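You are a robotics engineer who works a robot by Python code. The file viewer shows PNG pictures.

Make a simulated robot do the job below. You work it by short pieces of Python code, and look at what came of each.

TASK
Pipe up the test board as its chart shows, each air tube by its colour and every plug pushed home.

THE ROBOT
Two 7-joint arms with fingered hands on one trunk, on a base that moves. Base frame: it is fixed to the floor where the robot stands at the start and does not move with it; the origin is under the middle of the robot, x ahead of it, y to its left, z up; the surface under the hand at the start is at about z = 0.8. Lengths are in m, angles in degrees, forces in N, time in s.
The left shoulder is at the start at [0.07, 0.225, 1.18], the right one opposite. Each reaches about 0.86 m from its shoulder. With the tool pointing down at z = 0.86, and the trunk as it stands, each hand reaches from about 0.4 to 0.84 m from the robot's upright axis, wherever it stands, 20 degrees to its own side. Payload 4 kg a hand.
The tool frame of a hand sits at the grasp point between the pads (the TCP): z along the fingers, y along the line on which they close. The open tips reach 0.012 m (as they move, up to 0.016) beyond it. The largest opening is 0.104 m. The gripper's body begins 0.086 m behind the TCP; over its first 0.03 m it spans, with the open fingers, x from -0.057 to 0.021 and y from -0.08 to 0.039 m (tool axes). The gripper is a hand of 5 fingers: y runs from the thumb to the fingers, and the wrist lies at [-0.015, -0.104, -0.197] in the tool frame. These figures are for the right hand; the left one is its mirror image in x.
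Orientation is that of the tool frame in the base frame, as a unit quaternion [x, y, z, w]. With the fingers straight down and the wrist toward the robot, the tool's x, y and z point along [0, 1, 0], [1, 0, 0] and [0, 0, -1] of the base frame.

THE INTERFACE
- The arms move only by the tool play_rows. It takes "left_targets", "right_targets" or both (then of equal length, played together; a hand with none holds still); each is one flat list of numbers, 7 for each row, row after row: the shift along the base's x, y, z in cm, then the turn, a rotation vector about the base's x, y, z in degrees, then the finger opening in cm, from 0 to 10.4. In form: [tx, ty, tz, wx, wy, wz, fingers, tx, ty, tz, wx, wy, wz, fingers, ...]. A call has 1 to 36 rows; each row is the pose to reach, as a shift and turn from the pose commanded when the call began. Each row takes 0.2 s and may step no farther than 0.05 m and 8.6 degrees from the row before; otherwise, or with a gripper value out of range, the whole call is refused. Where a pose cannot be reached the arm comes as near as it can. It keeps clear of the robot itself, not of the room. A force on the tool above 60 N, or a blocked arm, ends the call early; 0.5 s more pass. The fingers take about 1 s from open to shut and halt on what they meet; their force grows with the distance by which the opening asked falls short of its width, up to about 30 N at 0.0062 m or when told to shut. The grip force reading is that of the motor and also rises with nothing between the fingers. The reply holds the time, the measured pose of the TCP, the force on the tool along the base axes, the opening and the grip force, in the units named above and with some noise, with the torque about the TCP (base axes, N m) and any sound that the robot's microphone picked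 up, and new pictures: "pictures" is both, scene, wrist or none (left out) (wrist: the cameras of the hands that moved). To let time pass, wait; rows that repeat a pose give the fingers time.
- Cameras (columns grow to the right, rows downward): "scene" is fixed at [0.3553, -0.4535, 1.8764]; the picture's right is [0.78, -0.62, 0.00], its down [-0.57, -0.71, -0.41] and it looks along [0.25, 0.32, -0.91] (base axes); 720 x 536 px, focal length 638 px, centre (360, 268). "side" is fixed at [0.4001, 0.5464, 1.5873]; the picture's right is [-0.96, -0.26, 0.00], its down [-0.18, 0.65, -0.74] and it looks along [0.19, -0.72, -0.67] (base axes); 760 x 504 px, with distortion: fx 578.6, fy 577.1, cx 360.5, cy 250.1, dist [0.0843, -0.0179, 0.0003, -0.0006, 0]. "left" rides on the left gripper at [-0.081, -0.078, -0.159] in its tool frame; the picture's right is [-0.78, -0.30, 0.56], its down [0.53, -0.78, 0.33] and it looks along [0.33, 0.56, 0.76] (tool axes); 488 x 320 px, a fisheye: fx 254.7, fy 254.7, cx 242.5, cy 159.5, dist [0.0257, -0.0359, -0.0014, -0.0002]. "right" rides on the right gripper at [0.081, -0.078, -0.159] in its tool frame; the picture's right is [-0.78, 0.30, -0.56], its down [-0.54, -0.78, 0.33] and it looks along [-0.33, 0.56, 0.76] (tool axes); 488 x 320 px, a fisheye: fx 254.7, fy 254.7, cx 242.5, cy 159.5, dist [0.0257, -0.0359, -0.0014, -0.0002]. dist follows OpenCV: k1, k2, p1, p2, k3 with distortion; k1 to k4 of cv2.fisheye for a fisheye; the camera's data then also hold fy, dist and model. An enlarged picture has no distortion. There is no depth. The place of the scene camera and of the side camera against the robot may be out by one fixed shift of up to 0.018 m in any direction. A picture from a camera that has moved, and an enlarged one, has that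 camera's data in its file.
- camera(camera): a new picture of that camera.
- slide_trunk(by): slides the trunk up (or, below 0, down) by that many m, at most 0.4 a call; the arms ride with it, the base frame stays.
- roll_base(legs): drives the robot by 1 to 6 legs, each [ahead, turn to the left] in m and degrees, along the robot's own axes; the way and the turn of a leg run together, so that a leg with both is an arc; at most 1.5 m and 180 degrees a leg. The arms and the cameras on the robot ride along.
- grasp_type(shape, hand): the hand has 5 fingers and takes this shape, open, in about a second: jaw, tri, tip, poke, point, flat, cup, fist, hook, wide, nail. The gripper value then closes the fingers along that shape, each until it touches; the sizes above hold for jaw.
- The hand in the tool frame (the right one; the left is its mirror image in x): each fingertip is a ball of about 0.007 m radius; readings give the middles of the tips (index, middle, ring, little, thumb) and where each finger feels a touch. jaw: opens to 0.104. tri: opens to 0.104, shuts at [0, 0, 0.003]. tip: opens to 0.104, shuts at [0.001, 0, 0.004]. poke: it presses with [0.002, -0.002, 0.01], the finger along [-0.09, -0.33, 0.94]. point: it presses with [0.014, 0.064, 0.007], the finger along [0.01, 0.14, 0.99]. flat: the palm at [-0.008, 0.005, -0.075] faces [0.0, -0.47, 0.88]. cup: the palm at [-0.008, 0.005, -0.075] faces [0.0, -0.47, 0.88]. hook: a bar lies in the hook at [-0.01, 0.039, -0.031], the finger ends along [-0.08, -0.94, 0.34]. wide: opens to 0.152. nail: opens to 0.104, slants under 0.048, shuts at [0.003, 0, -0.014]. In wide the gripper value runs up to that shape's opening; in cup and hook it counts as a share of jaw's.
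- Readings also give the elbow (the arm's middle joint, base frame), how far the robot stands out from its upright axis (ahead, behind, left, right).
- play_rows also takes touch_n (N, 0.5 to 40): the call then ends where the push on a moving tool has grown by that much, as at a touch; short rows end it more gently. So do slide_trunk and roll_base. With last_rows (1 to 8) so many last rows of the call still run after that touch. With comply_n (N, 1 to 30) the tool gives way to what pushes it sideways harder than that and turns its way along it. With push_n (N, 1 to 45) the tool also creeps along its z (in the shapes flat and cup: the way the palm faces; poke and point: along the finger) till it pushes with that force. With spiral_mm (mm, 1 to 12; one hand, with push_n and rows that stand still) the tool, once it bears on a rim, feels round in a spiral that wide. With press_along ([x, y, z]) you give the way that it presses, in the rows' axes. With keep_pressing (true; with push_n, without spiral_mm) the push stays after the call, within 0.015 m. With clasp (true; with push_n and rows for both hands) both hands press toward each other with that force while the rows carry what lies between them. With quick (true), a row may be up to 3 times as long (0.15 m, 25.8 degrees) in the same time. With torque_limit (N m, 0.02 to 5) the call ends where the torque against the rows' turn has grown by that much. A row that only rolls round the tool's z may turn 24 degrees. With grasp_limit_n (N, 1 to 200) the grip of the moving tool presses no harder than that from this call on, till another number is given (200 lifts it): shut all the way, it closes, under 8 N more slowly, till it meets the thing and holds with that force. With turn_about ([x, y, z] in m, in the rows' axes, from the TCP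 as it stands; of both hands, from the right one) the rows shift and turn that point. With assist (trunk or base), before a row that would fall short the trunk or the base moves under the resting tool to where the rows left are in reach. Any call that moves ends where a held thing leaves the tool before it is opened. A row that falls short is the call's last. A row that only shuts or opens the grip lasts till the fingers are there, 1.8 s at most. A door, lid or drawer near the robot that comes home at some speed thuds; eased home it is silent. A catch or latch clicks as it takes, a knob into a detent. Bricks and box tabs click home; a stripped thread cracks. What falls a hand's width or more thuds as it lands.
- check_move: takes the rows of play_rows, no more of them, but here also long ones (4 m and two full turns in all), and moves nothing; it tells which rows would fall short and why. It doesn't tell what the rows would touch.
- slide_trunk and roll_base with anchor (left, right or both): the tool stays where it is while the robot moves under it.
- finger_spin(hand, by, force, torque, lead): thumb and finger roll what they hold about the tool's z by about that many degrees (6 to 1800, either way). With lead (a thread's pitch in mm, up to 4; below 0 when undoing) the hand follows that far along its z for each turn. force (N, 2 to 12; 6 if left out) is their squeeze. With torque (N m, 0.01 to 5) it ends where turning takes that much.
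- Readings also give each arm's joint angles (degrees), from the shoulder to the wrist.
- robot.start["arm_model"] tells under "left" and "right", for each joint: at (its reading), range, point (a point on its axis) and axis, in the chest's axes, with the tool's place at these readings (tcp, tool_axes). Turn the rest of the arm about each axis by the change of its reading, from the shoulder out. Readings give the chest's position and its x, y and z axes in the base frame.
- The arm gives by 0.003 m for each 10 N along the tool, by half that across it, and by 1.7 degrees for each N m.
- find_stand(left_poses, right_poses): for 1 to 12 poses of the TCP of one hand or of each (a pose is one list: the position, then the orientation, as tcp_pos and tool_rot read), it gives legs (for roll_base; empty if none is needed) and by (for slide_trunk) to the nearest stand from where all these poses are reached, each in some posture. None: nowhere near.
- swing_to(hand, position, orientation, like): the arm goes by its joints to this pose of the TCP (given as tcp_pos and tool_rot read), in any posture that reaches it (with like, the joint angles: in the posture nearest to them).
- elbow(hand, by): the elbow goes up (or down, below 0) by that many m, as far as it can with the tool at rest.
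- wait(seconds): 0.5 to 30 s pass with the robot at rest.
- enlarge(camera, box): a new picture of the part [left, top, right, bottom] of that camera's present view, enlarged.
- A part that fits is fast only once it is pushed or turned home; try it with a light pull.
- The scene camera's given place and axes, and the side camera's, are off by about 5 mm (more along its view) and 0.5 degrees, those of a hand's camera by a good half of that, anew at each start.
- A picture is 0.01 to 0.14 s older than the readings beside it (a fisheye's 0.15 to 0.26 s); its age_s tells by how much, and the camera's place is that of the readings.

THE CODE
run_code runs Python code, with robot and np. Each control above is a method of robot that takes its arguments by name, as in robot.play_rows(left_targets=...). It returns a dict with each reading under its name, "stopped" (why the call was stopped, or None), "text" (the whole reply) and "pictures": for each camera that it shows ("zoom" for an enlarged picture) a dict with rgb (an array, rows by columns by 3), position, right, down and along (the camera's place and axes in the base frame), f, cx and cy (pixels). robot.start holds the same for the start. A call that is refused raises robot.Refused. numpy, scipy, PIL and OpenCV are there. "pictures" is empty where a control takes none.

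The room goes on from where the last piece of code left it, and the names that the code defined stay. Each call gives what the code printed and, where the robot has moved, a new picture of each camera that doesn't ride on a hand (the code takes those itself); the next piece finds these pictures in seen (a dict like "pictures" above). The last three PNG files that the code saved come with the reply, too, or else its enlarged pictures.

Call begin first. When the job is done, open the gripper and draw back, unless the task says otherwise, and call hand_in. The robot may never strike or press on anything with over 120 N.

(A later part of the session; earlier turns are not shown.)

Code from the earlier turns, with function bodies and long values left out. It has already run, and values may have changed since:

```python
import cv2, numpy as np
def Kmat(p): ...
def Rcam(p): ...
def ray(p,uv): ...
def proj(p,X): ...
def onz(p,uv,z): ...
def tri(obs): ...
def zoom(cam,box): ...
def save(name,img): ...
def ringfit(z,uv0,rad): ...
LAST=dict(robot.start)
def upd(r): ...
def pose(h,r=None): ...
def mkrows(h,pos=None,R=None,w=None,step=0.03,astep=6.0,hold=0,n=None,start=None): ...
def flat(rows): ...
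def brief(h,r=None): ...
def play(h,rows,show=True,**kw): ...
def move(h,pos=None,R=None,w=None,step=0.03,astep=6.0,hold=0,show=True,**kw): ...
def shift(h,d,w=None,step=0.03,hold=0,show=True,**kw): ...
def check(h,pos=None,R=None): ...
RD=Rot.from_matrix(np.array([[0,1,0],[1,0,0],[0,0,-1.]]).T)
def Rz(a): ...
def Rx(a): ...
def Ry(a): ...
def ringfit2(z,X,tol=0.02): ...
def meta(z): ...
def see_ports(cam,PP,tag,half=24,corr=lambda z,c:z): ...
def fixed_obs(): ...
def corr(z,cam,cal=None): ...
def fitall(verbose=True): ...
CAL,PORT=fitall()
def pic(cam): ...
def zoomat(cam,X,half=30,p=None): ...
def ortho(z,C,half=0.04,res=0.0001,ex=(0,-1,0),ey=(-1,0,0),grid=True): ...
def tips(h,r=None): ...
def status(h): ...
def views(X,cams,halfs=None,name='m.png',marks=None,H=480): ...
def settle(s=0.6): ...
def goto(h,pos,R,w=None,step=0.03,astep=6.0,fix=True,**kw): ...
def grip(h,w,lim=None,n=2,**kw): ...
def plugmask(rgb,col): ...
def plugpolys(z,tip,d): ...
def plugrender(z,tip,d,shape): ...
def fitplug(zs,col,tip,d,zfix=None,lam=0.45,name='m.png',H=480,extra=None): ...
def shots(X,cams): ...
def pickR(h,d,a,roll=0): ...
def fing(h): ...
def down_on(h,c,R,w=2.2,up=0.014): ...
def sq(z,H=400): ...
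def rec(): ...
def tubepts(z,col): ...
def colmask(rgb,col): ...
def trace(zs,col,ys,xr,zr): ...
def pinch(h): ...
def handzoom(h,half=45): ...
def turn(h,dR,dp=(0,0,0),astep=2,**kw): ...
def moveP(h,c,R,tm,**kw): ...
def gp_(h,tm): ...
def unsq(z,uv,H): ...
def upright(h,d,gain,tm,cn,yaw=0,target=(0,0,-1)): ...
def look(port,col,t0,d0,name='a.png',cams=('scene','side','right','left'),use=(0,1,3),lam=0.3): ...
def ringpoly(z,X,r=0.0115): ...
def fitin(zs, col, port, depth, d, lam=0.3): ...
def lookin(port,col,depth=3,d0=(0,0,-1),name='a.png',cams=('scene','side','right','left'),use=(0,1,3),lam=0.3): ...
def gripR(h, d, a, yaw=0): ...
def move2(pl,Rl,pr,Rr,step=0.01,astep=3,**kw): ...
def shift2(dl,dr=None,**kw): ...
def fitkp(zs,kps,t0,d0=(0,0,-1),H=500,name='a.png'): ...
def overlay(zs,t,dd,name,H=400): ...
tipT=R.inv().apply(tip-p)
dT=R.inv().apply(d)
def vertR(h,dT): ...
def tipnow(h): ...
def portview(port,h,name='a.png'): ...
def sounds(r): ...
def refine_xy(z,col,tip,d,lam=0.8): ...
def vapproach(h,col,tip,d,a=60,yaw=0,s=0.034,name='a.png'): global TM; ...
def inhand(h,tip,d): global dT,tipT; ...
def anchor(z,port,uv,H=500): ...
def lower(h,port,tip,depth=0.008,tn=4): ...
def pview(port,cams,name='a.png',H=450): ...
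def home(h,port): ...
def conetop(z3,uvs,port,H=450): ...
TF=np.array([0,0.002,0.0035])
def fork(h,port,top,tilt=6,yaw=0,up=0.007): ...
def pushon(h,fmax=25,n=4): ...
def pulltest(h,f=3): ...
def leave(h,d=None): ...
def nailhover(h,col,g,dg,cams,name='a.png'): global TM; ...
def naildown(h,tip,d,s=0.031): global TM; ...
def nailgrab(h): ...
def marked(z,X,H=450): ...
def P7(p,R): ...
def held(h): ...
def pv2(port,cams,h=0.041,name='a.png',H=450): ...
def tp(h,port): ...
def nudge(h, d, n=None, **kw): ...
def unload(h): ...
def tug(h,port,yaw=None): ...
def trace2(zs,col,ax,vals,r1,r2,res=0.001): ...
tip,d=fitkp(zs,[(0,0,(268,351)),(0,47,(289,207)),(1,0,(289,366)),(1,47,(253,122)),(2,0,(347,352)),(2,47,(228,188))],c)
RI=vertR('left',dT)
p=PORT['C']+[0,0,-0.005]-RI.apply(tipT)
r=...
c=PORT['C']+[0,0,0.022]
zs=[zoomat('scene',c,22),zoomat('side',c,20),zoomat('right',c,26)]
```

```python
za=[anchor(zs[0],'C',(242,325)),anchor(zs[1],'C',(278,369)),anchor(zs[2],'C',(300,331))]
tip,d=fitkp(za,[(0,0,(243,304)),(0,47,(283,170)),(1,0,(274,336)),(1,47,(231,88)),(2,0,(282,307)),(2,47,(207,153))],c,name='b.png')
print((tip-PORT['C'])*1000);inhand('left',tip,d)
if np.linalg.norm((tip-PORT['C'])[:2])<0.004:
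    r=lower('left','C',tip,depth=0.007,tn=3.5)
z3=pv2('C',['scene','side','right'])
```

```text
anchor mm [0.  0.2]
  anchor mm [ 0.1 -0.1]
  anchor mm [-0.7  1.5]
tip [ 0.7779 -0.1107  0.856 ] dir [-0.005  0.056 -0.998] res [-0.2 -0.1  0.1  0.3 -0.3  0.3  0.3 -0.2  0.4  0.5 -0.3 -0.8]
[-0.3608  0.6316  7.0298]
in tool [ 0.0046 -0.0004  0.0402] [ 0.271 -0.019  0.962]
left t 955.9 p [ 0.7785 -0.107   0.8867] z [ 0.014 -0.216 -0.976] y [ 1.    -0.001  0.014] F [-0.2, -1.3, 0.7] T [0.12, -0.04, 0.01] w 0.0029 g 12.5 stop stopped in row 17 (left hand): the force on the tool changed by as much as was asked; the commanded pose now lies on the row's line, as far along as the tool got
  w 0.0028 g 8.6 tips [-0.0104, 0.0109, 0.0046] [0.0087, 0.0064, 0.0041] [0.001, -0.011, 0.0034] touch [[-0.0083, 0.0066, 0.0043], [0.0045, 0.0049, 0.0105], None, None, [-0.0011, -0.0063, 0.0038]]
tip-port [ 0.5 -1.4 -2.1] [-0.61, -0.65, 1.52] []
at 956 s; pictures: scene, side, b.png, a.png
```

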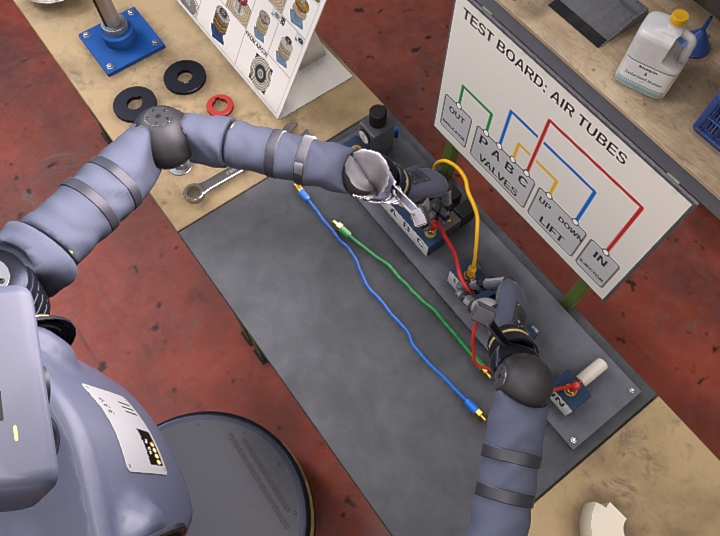

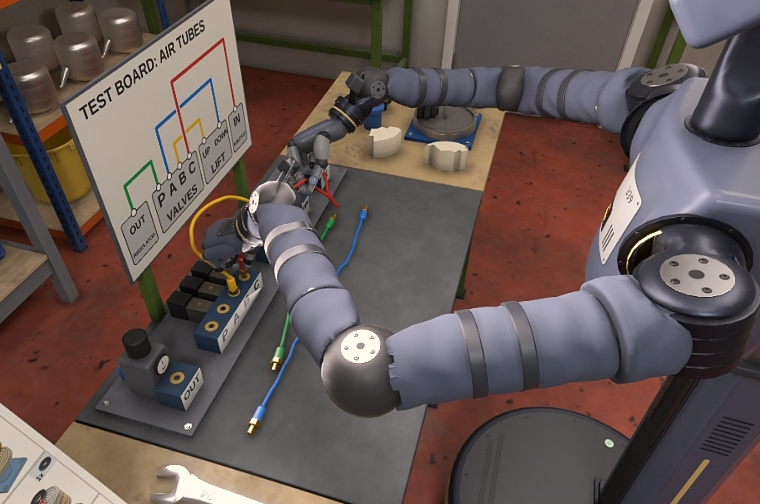

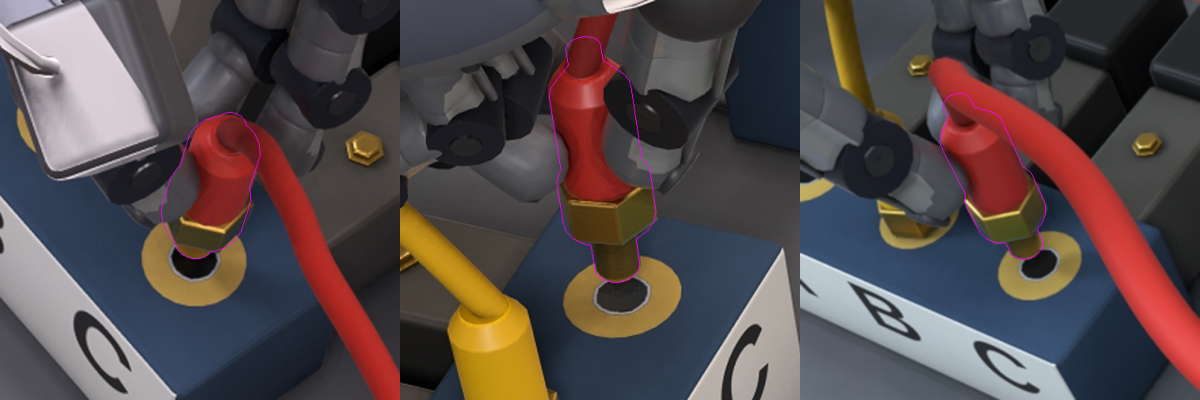

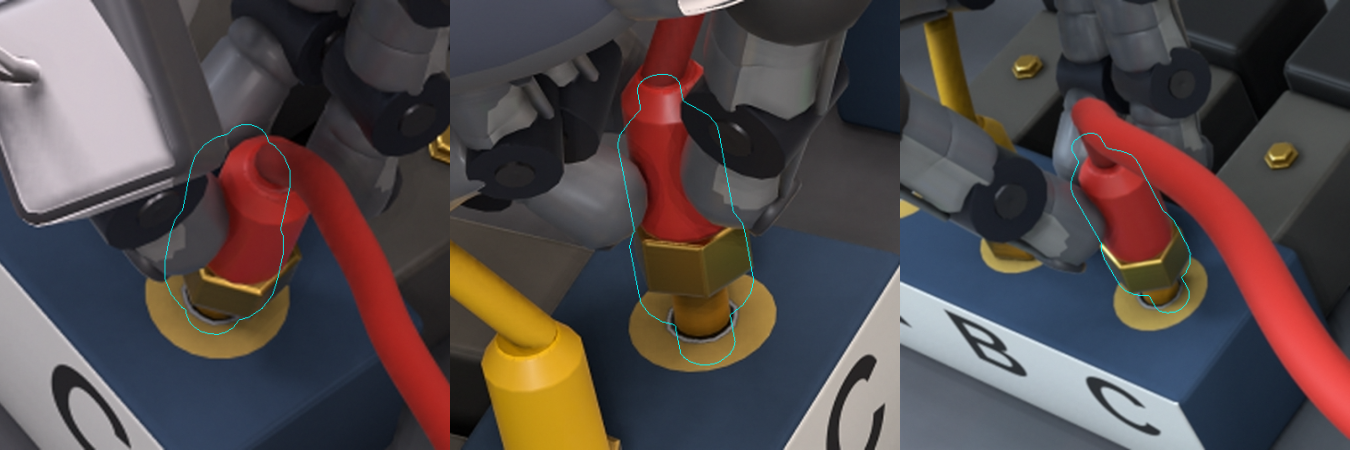

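```python
v=conetop(z3,[(0,(272,163)),(1,(213,72)),(2,(203,157))],'C')
nudge('left',[0,0.003,-0.001]);fing('left')
nudge('left',[0,0.0005,-0.004],touch_n=4);fing('left')
z3=pv2('C',['scene','side','right'])
```

```text
cone top mm [ 0.6 -4.1 44.8] depth 2.0 lean [ 0.012 -0.091  0.996] [0.5, 0.8, 1.3]
[ 0.778  -0.1058  0.8877] [-1.87, -2.86, 3.52] [] 
  w 0.0001 g 12.0 tips [-0.0098, 0.0128, 0.0056] [0.0092, -0.001, 0.0012] [0.0021, -0.0091, 0.0028] touch [[-0.0085, 0.009, 0.0049], None, None, None, [0.0001, -0.0044, 0.0038]]
[ 0.7775 -0.1055  0.8872] [-1.77, -3.41, 6.36] [] 
  w 0.0001 g 11.9 tips [-0.0098, 0.0128, 0.0056] [0.0092, -0.001, 0.0012] [0.0021, -0.0091, 0.0028] touch [[-0.0077, 0.0095, 0.0043], None, None, None, [-0.0006, -0.0048, 0.0041]]
at 960 s; pictures: scene, side, a.png
```

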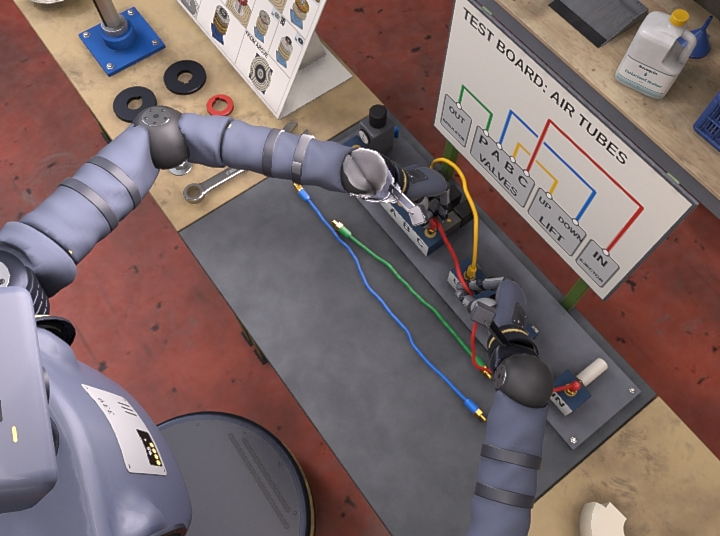

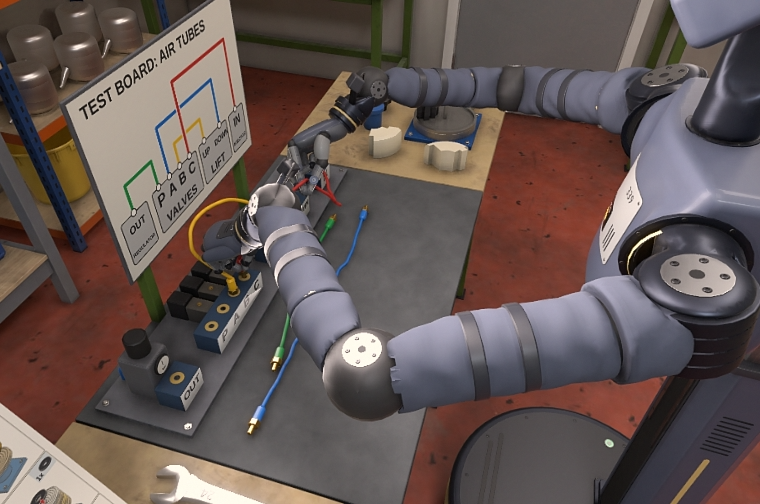

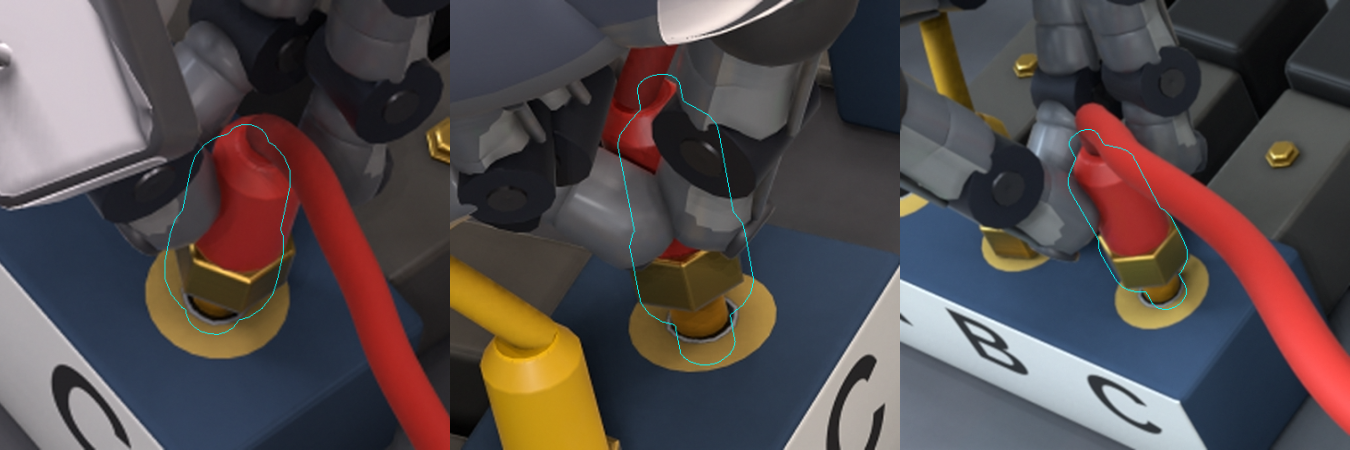

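```python
for i in range(3): settle(0.5);print(LAST['left_mean force'],LAST['left_ft_torque'],LAST['left_fingertips'],LAST['left_touch'])
c=PORT['B']+[0.01,0,0.045]
z4=[zoomat('side',c,32),zoomat('right',c,45),zoomat('scene',c,35)]
save('b.png',np.hstack([sq(z,500) for z in z4]))
```

```text
[-1.69, -3.45, 6.62] [0.02, -0.01, 0.03] [[-0.0098, 0.0128, 0.0056], [0.0092, -0.001, 0.0012], [0.0256, -0.004, -0.0658], [0.0371, -0.0055, -0.071], [0.0021, -0.0091, 0.0028]] [[-0.008, 0.0098, 0.005], None, None, None, [-0.0008, -0.0035, 0.0044]]
[-2.07, -3.46, 6.31] [0.03, -0.03, -0.03] [[-0.0098, 0.0128, 0.0056], [0.0092, -0.001, 0.0012], [0.0256, -0.004, -0.0658], [0.0371, -0.0055, -0.071], [0.0021, -0.0091, 0.0028]] [[-0.008, 0.0091, 0.0054], None, None, None, [-0.0005, -0.0039, 0.0046]]
[-1.84, -3.54, 6.27] [0.02, -0.04, 0.0] [[-0.0098, 0.0128, 0.0056], [0.0092, -0.001, 0.0012], [0.0256, -0.004, -0.0658], [0.0371, -0.0055, -0.071], [0.0021, -0.0091, 0.0028]] [[-0.0082, 0.0096, 0.0049], None, None, None, [0.0003, -0.0044, 0.0034]]
at 962 s; pictures: scene, side, b.png
```

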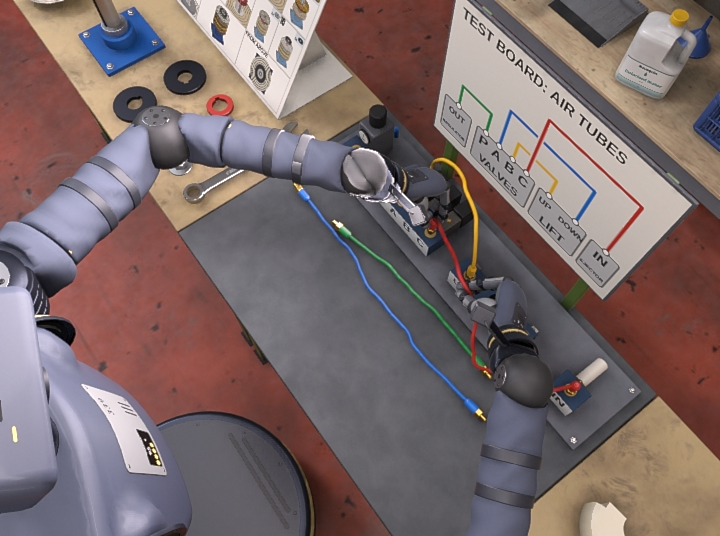

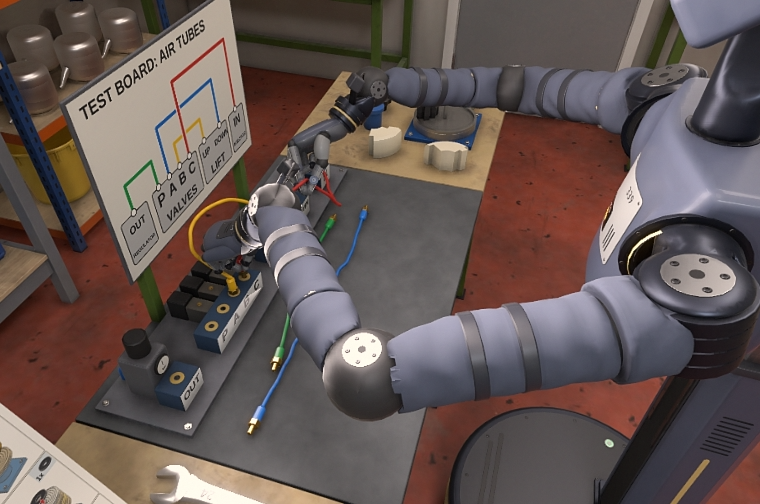

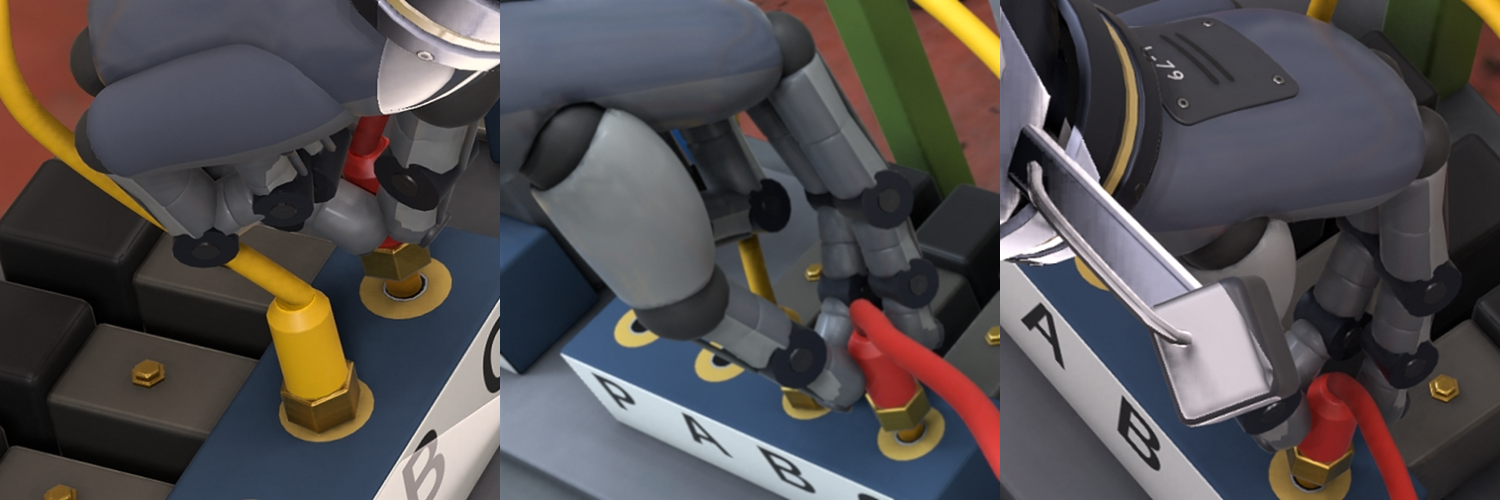

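```python
def yieldin(h,port,bias=(0,0,0),fz=5,n=5,k=0.0005):
    for i in range(n):
        F=np.array(LAST[h+'_mean force'])-bias
        d=np.r_[np.clip(F[:2]*k,-0.0015,0.0015),np.clip((F[2]-fz)*0.0006,-0.002,0.002)]
        if np.linalg.norm(d)<0.0004: break
        s=nudge(h,d,n=2)
        if s: return s
yieldin('left','C',bias=(-0.6,-0.7,1.2),fz=4,n=4);fing('left')
z3=pv2('C',['scene','side','right'])
```

```text
[ 0.7774 -0.1052  0.8869] [-1.54, -2.63, 4.9] [] 
[ 0.7779 -0.1065  0.8861] [-1.58, -2.3, 6.04] [] 
[ 0.7779 -0.1076  0.8851] [-1.43, -1.96, 5.98] [] 
[ 0.7763 -0.1078  0.8867] [-0.85, -2.06, 4.64] [] 
  w 0.0001 g 11.6 tips [-0.0098, 0.0128, 0.0056] [0.0092, -0.001, 0.0012] [0.0021, -0.0091, 0.0028] touch [[-0.0088, 0.0093, 0.0045], None, None, None, [0.0001, -0.0038, 0.0034]]
at 966 s; pictures: scene, side, a.png
```

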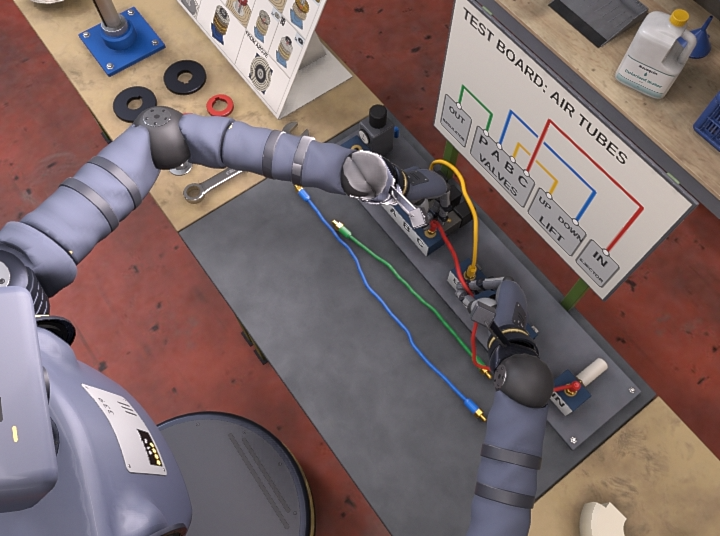

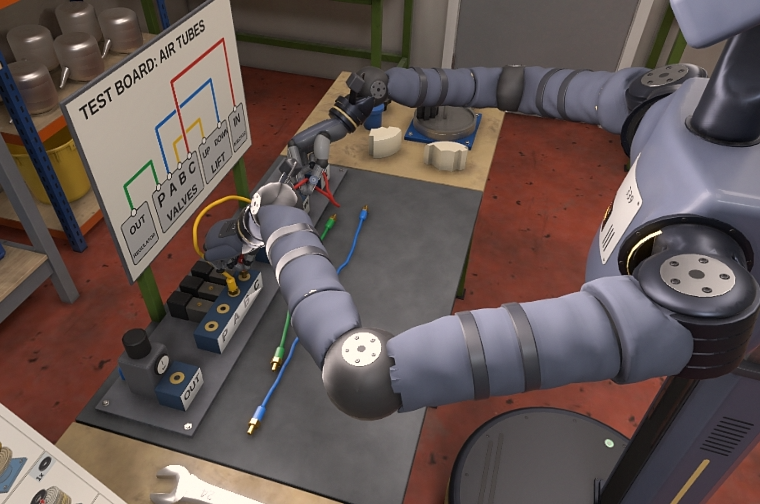

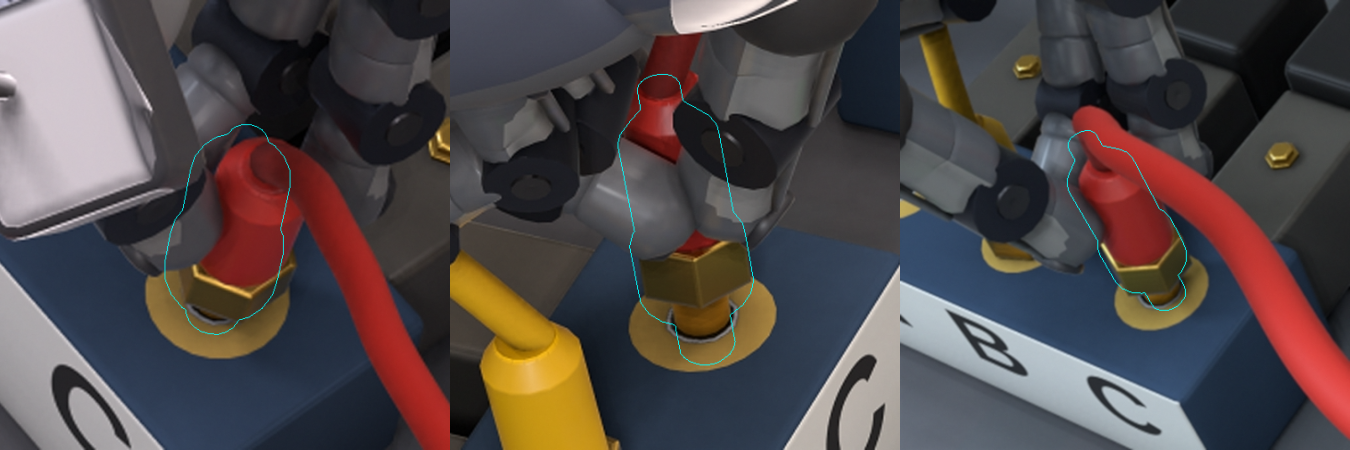

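```python
v=conetop(z3,[(0,(271,166)),(1,(209,84)),(2,(202,162))],'C')
nudge('left',[0,0,-0.003],n=3);fing('left')
grip('left',1.3,200,n=3,show=False);settle();fing('left');print(pose('left')[0],LAST['left_mean force']);tp('left','C')
z3=pv2('C',['scene','side','right'])
```

```text
cone top mm [ 1.  -3.6 42.5] depth 4.3 lean [ 0.023 -0.084  0.996] [0.6, 1.1, 1.7]
[ 0.7768 -0.1081  0.8863] [-1.75, -1.87, 7.35] [] 
  w 0.0001 g 12.2 tips [-0.0098, 0.0128, 0.0056] [0.0092, -0.001, 0.0012] [0.0021, -0.0091, 0.0028] touch [[-0.0088, 0.0083, 0.0051], None, None, None, [0.0004, -0.0046, 0.0041]]
  w 0.0136 g 0.0 tips [-0.0091, 0.0139, 0.004] [0.0094, 0.0134, 0.004] [0.0009, -0.0145, 0.0028] touch [[-0.0088, 0.0083, 0.0051], None, None, None, [0.0004, -0.0046, 0.0041]]
[ 0.7778 -0.1082  0.886 ] [-1.1, -0.37, 0.4]
tips-port [[13.5, -6.6, 35.4], [13.1, 11.4, 31.4], [-14.9, 3.4, 33.9]]
at 971 s; pictures: scene, side, a.png
```

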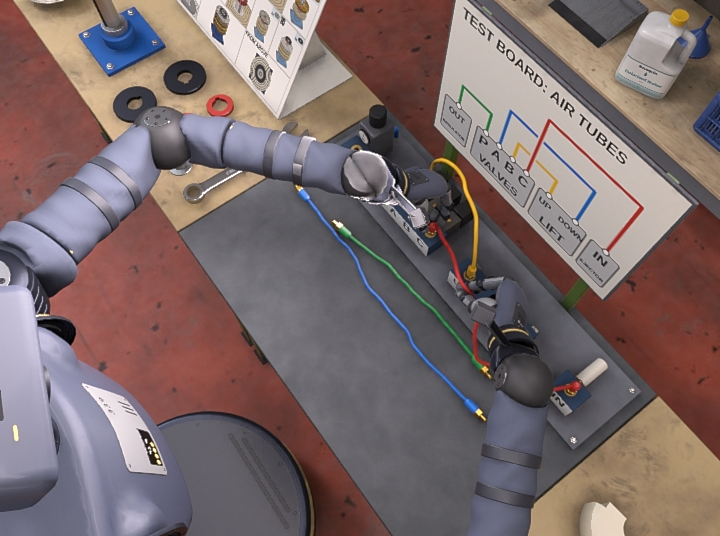

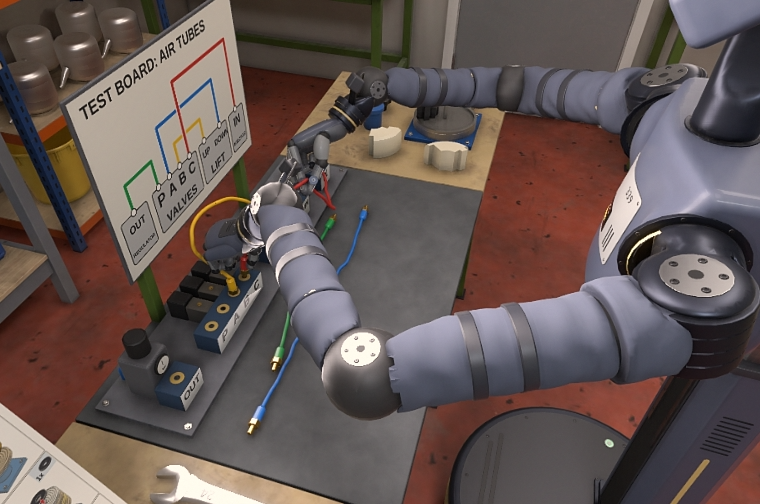

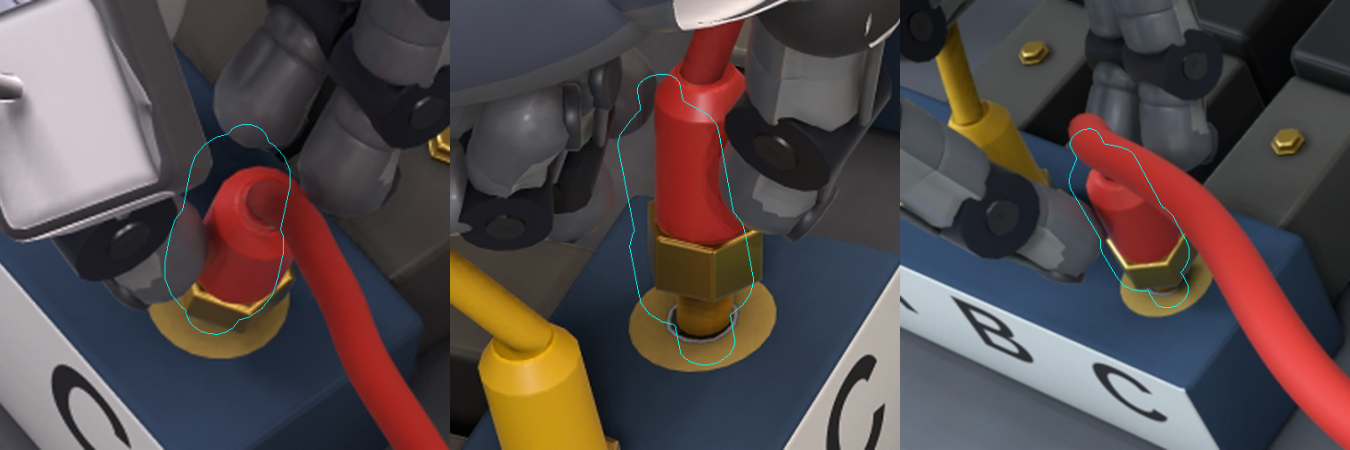

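```python
v=conetop(z3,[(0,(262,200)),(1,(256,75)),(2,(210,178))],'C')
goto('right',np.array([0.735,-0.25,0.975]),Rz(10)*Rx(45)*RD,step=0.004,fix=False,touch_n=3)
R=Rx(-4)*RD
c=PORT['C']+v*[0.75,0.9,1]+[0,0,0.004]
goto('left',c-R.apply(TF),R,step=0.002,astep=1.5,fix=False);tp('left','C');print(LAST['left_mean force'])
z3=pv2('C',['scene','side','right'])
```

```text
cone top mm [-3.5 -7.4 42.4] depth 3.8 lean [-0.081 -0.171  0.982] [0.7, 0.2, 0.7]
right t 973.6 p [ 0.7336 -0.2498  0.9741] z [-0.126  0.698 -0.705] y [ 0.984  0.176 -0.002] F [-0.1, -0.1, -0.2] T [-0.01, 0.01, 0.02] w 0.0002 g 6.6 stop None
left t 976.4 p [ 0.7727 -0.1161  0.8924] z [-0.01  -0.066 -0.998] y [ 1.     0.005 -0.01 ] F [-0.4, 0.6, -0.2] T [-0.01, -0.03, 0.01] w 0.0136 g 0.0 stop None
tips-port [[8.4, -14.0, 40.0], [7.8, 4.4, 38.7], [-20.1, -4.1, 40.8]]
[-0.42, 0.08, -0.27]
at 976 s; pictures: scene, side, a.png
```

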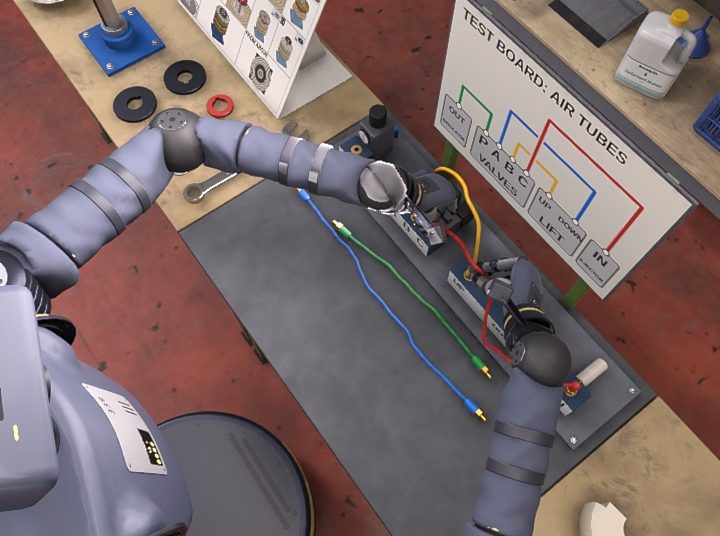

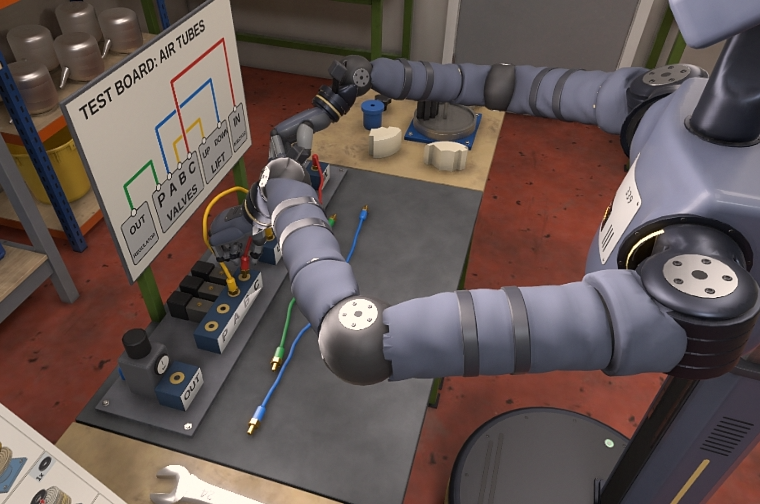

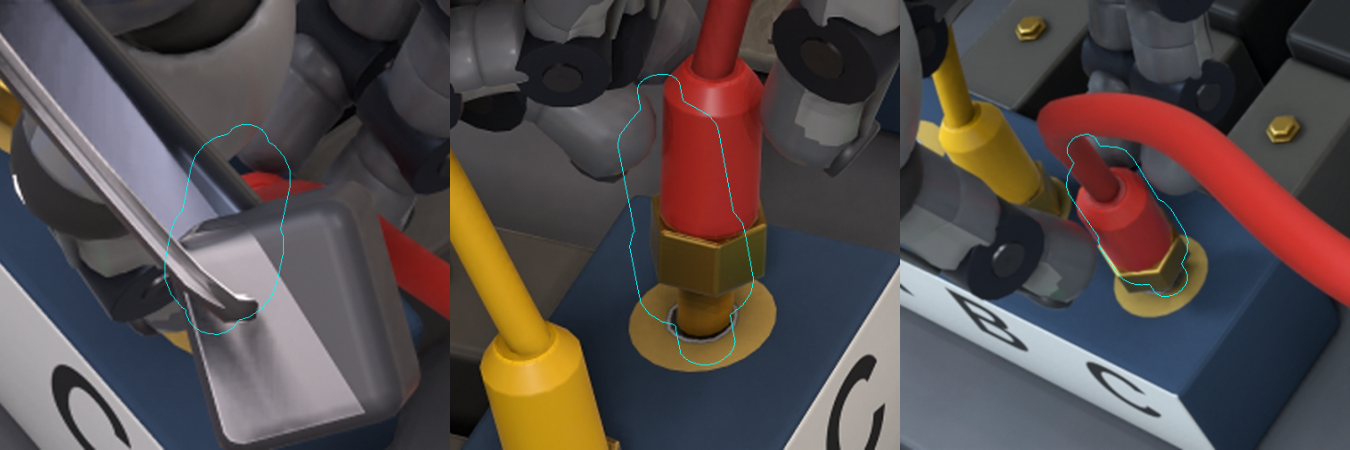

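```python
v=conetop(z3,[(1,(263,72)),(2,(207,195))],'C')
c=PORT['C']+v*[1.05,1.05,1]+[0,0,0.005]
goto('left',c-R.apply(TF),R,step=0.002,astep=1.5,fix=True);tp('left','C')
grip('left',0.4,25,n=3,show=False);settle();fing('left');print(LAST['left_mean force']);tp('left','C')
z3=pv2('C',['left','side','right'])
```

```text
cone top mm [-4.9 -8.6 42. ] depth 3.9 lean [-0.113 -0.201  0.973] [0.9, 0.9]
left t 979.4 p [ 0.7702 -0.1193  0.9005] z [-0.003 -0.074 -0.997] y [ 1.    -0.002 -0.003] F [-0.1, 0.2, 1.0] T [0.01, 0.0, -0.01] w 0.0136 g 0.1 stop None
tips-port [[5.8, -17.4, 48.2], [5.3, 1.1, 46.9], [-22.6, -7.3, 48.8]]
  w 0.0025 g 1.0 tips [-0.0091, 0.0093, 0.0035] [0.0091, 0.0026, 0.0025] [-0.0007, -0.0078, 0.0027] touch [None, [0.0081, 0.001, 0.0094], None, None, None]
[-0.45, 0.05, 2.22]
tips-port [[1.8, -18.5, 49.3], [-4.8, -0.3, 49.0], [-15.3, -10.0, 49.6]]
at 982 s; pictures: scene, side, a.png
```

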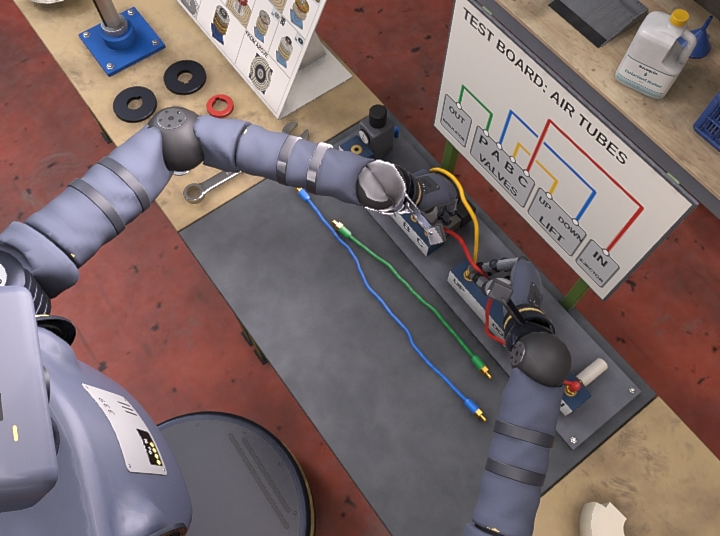

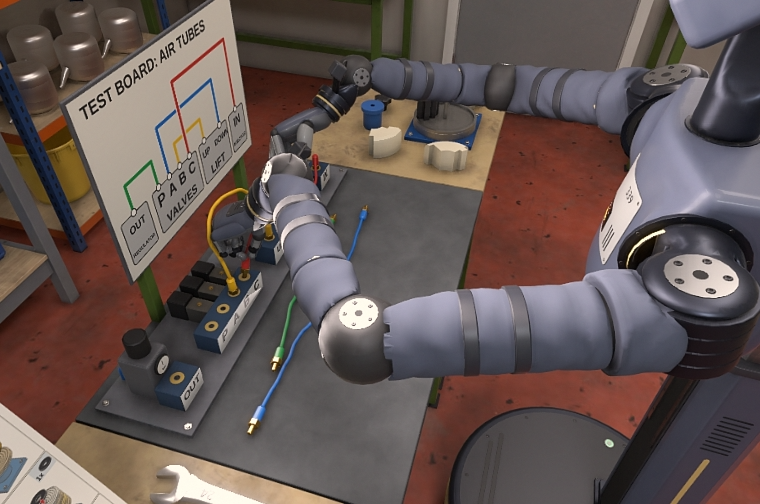

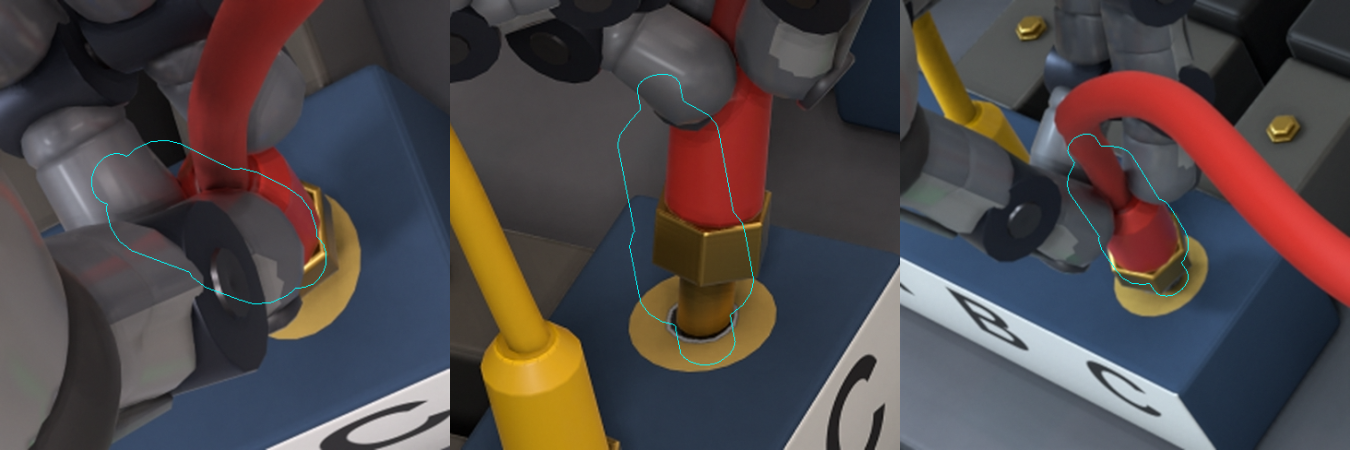

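```python
goto('right',np.array([0.735,-0.222,0.945]),Rz(10)*Rx(45)*RD,step=0.004,fix=False,touch_n=3)
nudge('left',[0.004,0.009,0.0005]);fing('left');tp('left','C')
z3=pv2('C',['left','side','right'])
```

```text
right t 985.0 p [ 0.7372 -0.2216  0.9457] z [-0.114  0.694 -0.711] y [0.986 0.167 0.005] F [-1.0, -0.4, -0.5] T [0.03, 0.02, 0.01] w 0.0002 g 7.0 stop None
[ 0.7754 -0.1118  0.9017] [-0.61, 0.02, 0.91] [] 
  w 0.0003 g 1.3 tips [-0.0093, 0.0089, 0.004] [0.0098, 0.0047, 0.0025] [0.0003, -0.0081, 0.0028] touch [None, [0.007, 0.0023, 0.0109], None, None, None]
tips-port [[6.0, -10.0, 49.4], [1.9, 9.1, 49.6], [-11.0, -0.4, 50.0]]
at 988 s; pictures: scene, side, a.png
```

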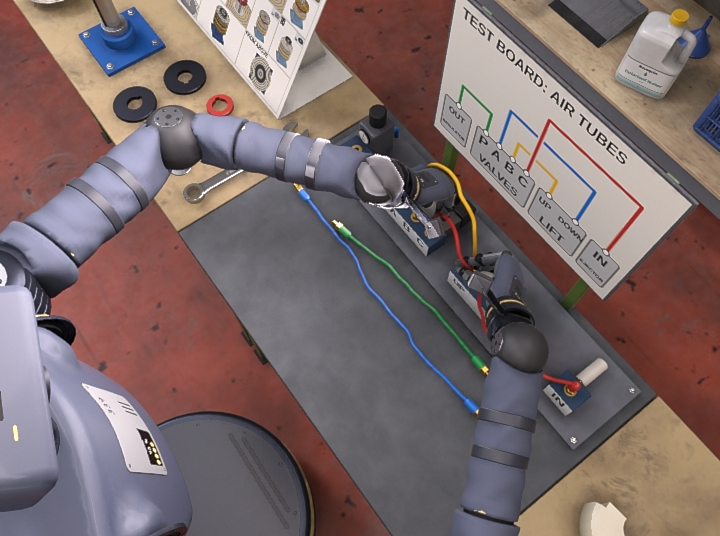

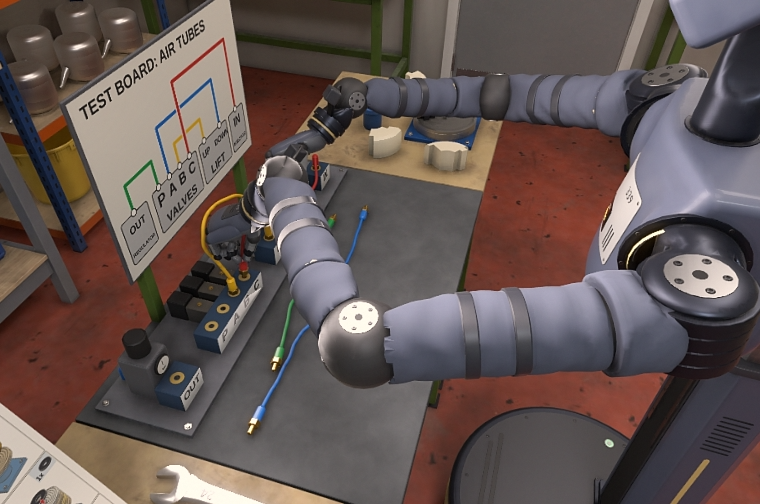

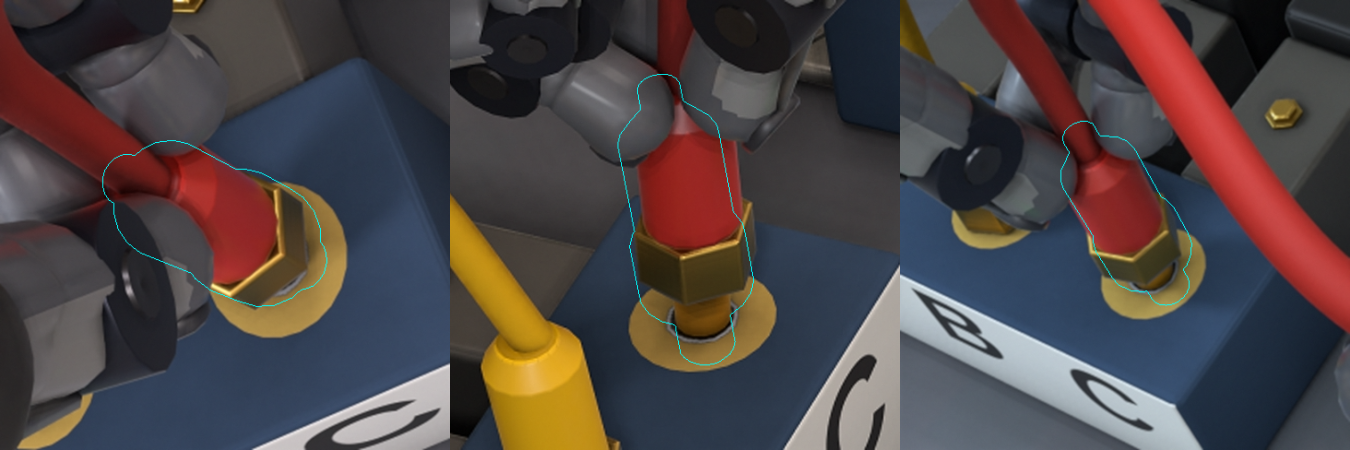

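```python
v=conetop(z3,[(0,(160,180)),(1,(228,95)),(2,(190,158))],'C')
nudge('left',np.r_[np.clip(-v[:2]*0.8,-0.003,0.003),0])
def pushto(h,f,bias=0,n=6):
    for i in range(n):
        F=LAST[h+'_mean force'][2]-bias
        if F>f-1.5: break
        s=nudge(h,[0,0,-np.clip((f-F)*0.0007,0.001,0.004)])
        if s: return s
        if np.hypot(*LAST[h+'_mean force'][:2])>6: break
s=pushto('left',10);fing('left');tp('left','C')
z3=pv2('C',['left','side','right'])
```

```text
cone top mm [-1.4 -2.6 42.8] depth 4.1 lean [-0.032 -0.061  0.998] [0.6, 0.1, 0.6]
[ 0.7753 -0.1089  0.9013] [-0.49, -0.12, 0.62] [] 
[ 0.7752 -0.1097  0.9004] [-0.13, 0.24, 4.62] [] 
[ 0.7765 -0.1082  0.897 ] [-0.49, 0.51, 5.92] [] 
[ 0.7753 -0.1087  0.8951] [-0.28, 0.67, 8.71] [] 
  w 0.0008 g 0.6 tips [-0.0088, 0.0084, 0.0047] [0.0086, 0.0041, 0.0013] [0.0003, -0.0081, 0.0028] touch [None, [0.0058, 0.0007, 0.0088], None, None, [0.0005, -0.0075, 0.009]]
tips-port [[5.4, -6.5, 42.2], [1.2, 11.1, 44.3], [-11.0, 2.7, 43.3]]
at 994 s; pictures: scene, side, a.png
```

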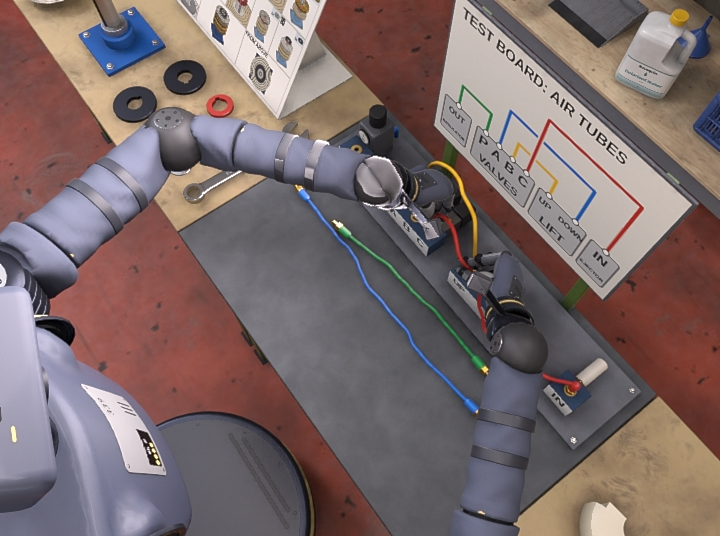

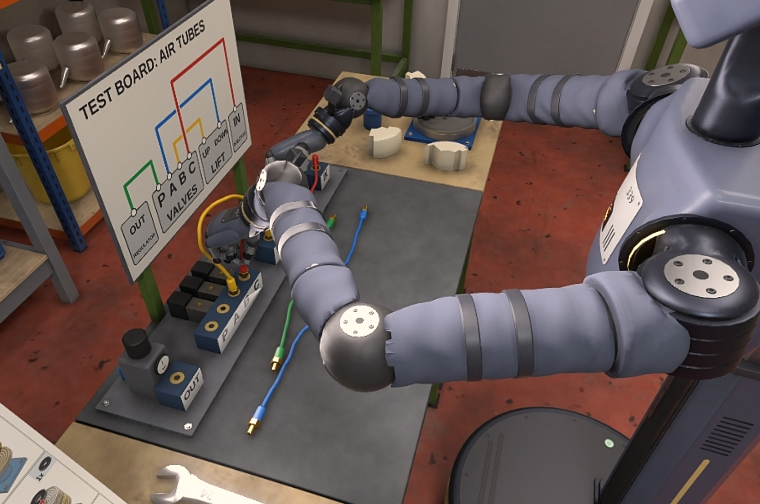

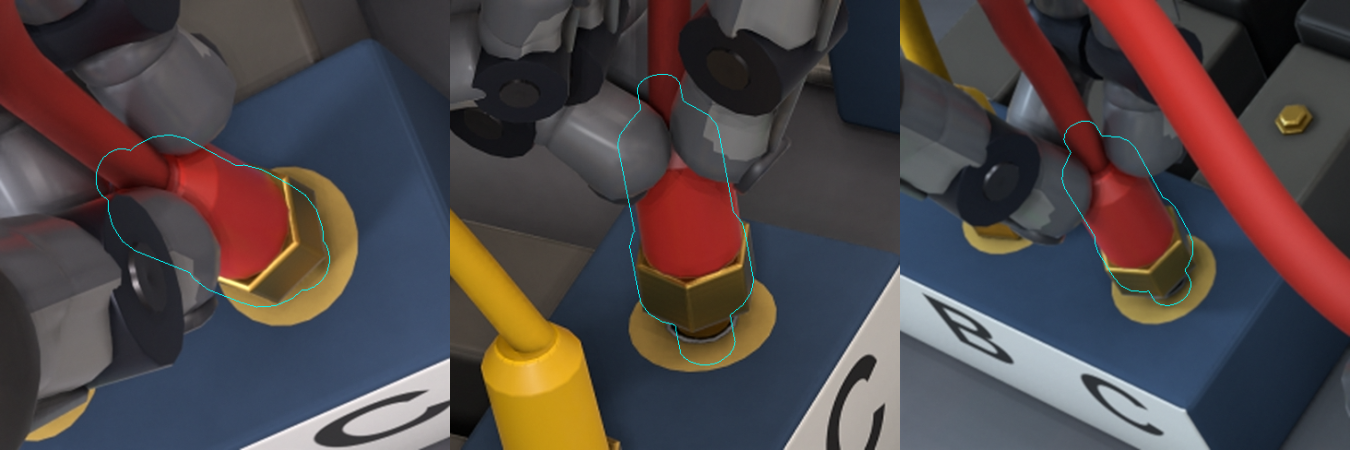

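```python
nudge('left',[0.0007,-0.0005,0])
s=pushto('left',20);fing('left');tp('left','C')
z3=pv2('C',['left','side','right'],h=0.034)
```

```text
[ 0.7753 -0.1088  0.8951] [-0.08, 0.63, 8.86] [] 
[ 0.7757 -0.1089  0.8949] [-0.88, 1.29, 12.11] [] 
[ 0.7753 -0.1098  0.8938] [-0.82, 1.34, 14.88] [] 
[ 0.7771 -0.1104  0.889 ] [-0.92, 2.04, 14.55] ['heard: snap'] 
  w 0.0011 g 0.8 tips [-0.0088, 0.0084, 0.0047] [0.0089, 0.0034, 0.0006] [0.0003, -0.0081, 0.0028] touch [[-0.0078, 0.0053, 0.0106], [0.0068, -0.0001, 0.0076], None, None, [0.0015, -0.0068, 0.0083]]
tips-port [[7.3, -8.2, 36.1], [2.3, 9.8, 38.8], [-9.2, 1.0, 37.2]]
at 1000 s; pictures: scene, side, a.png
```

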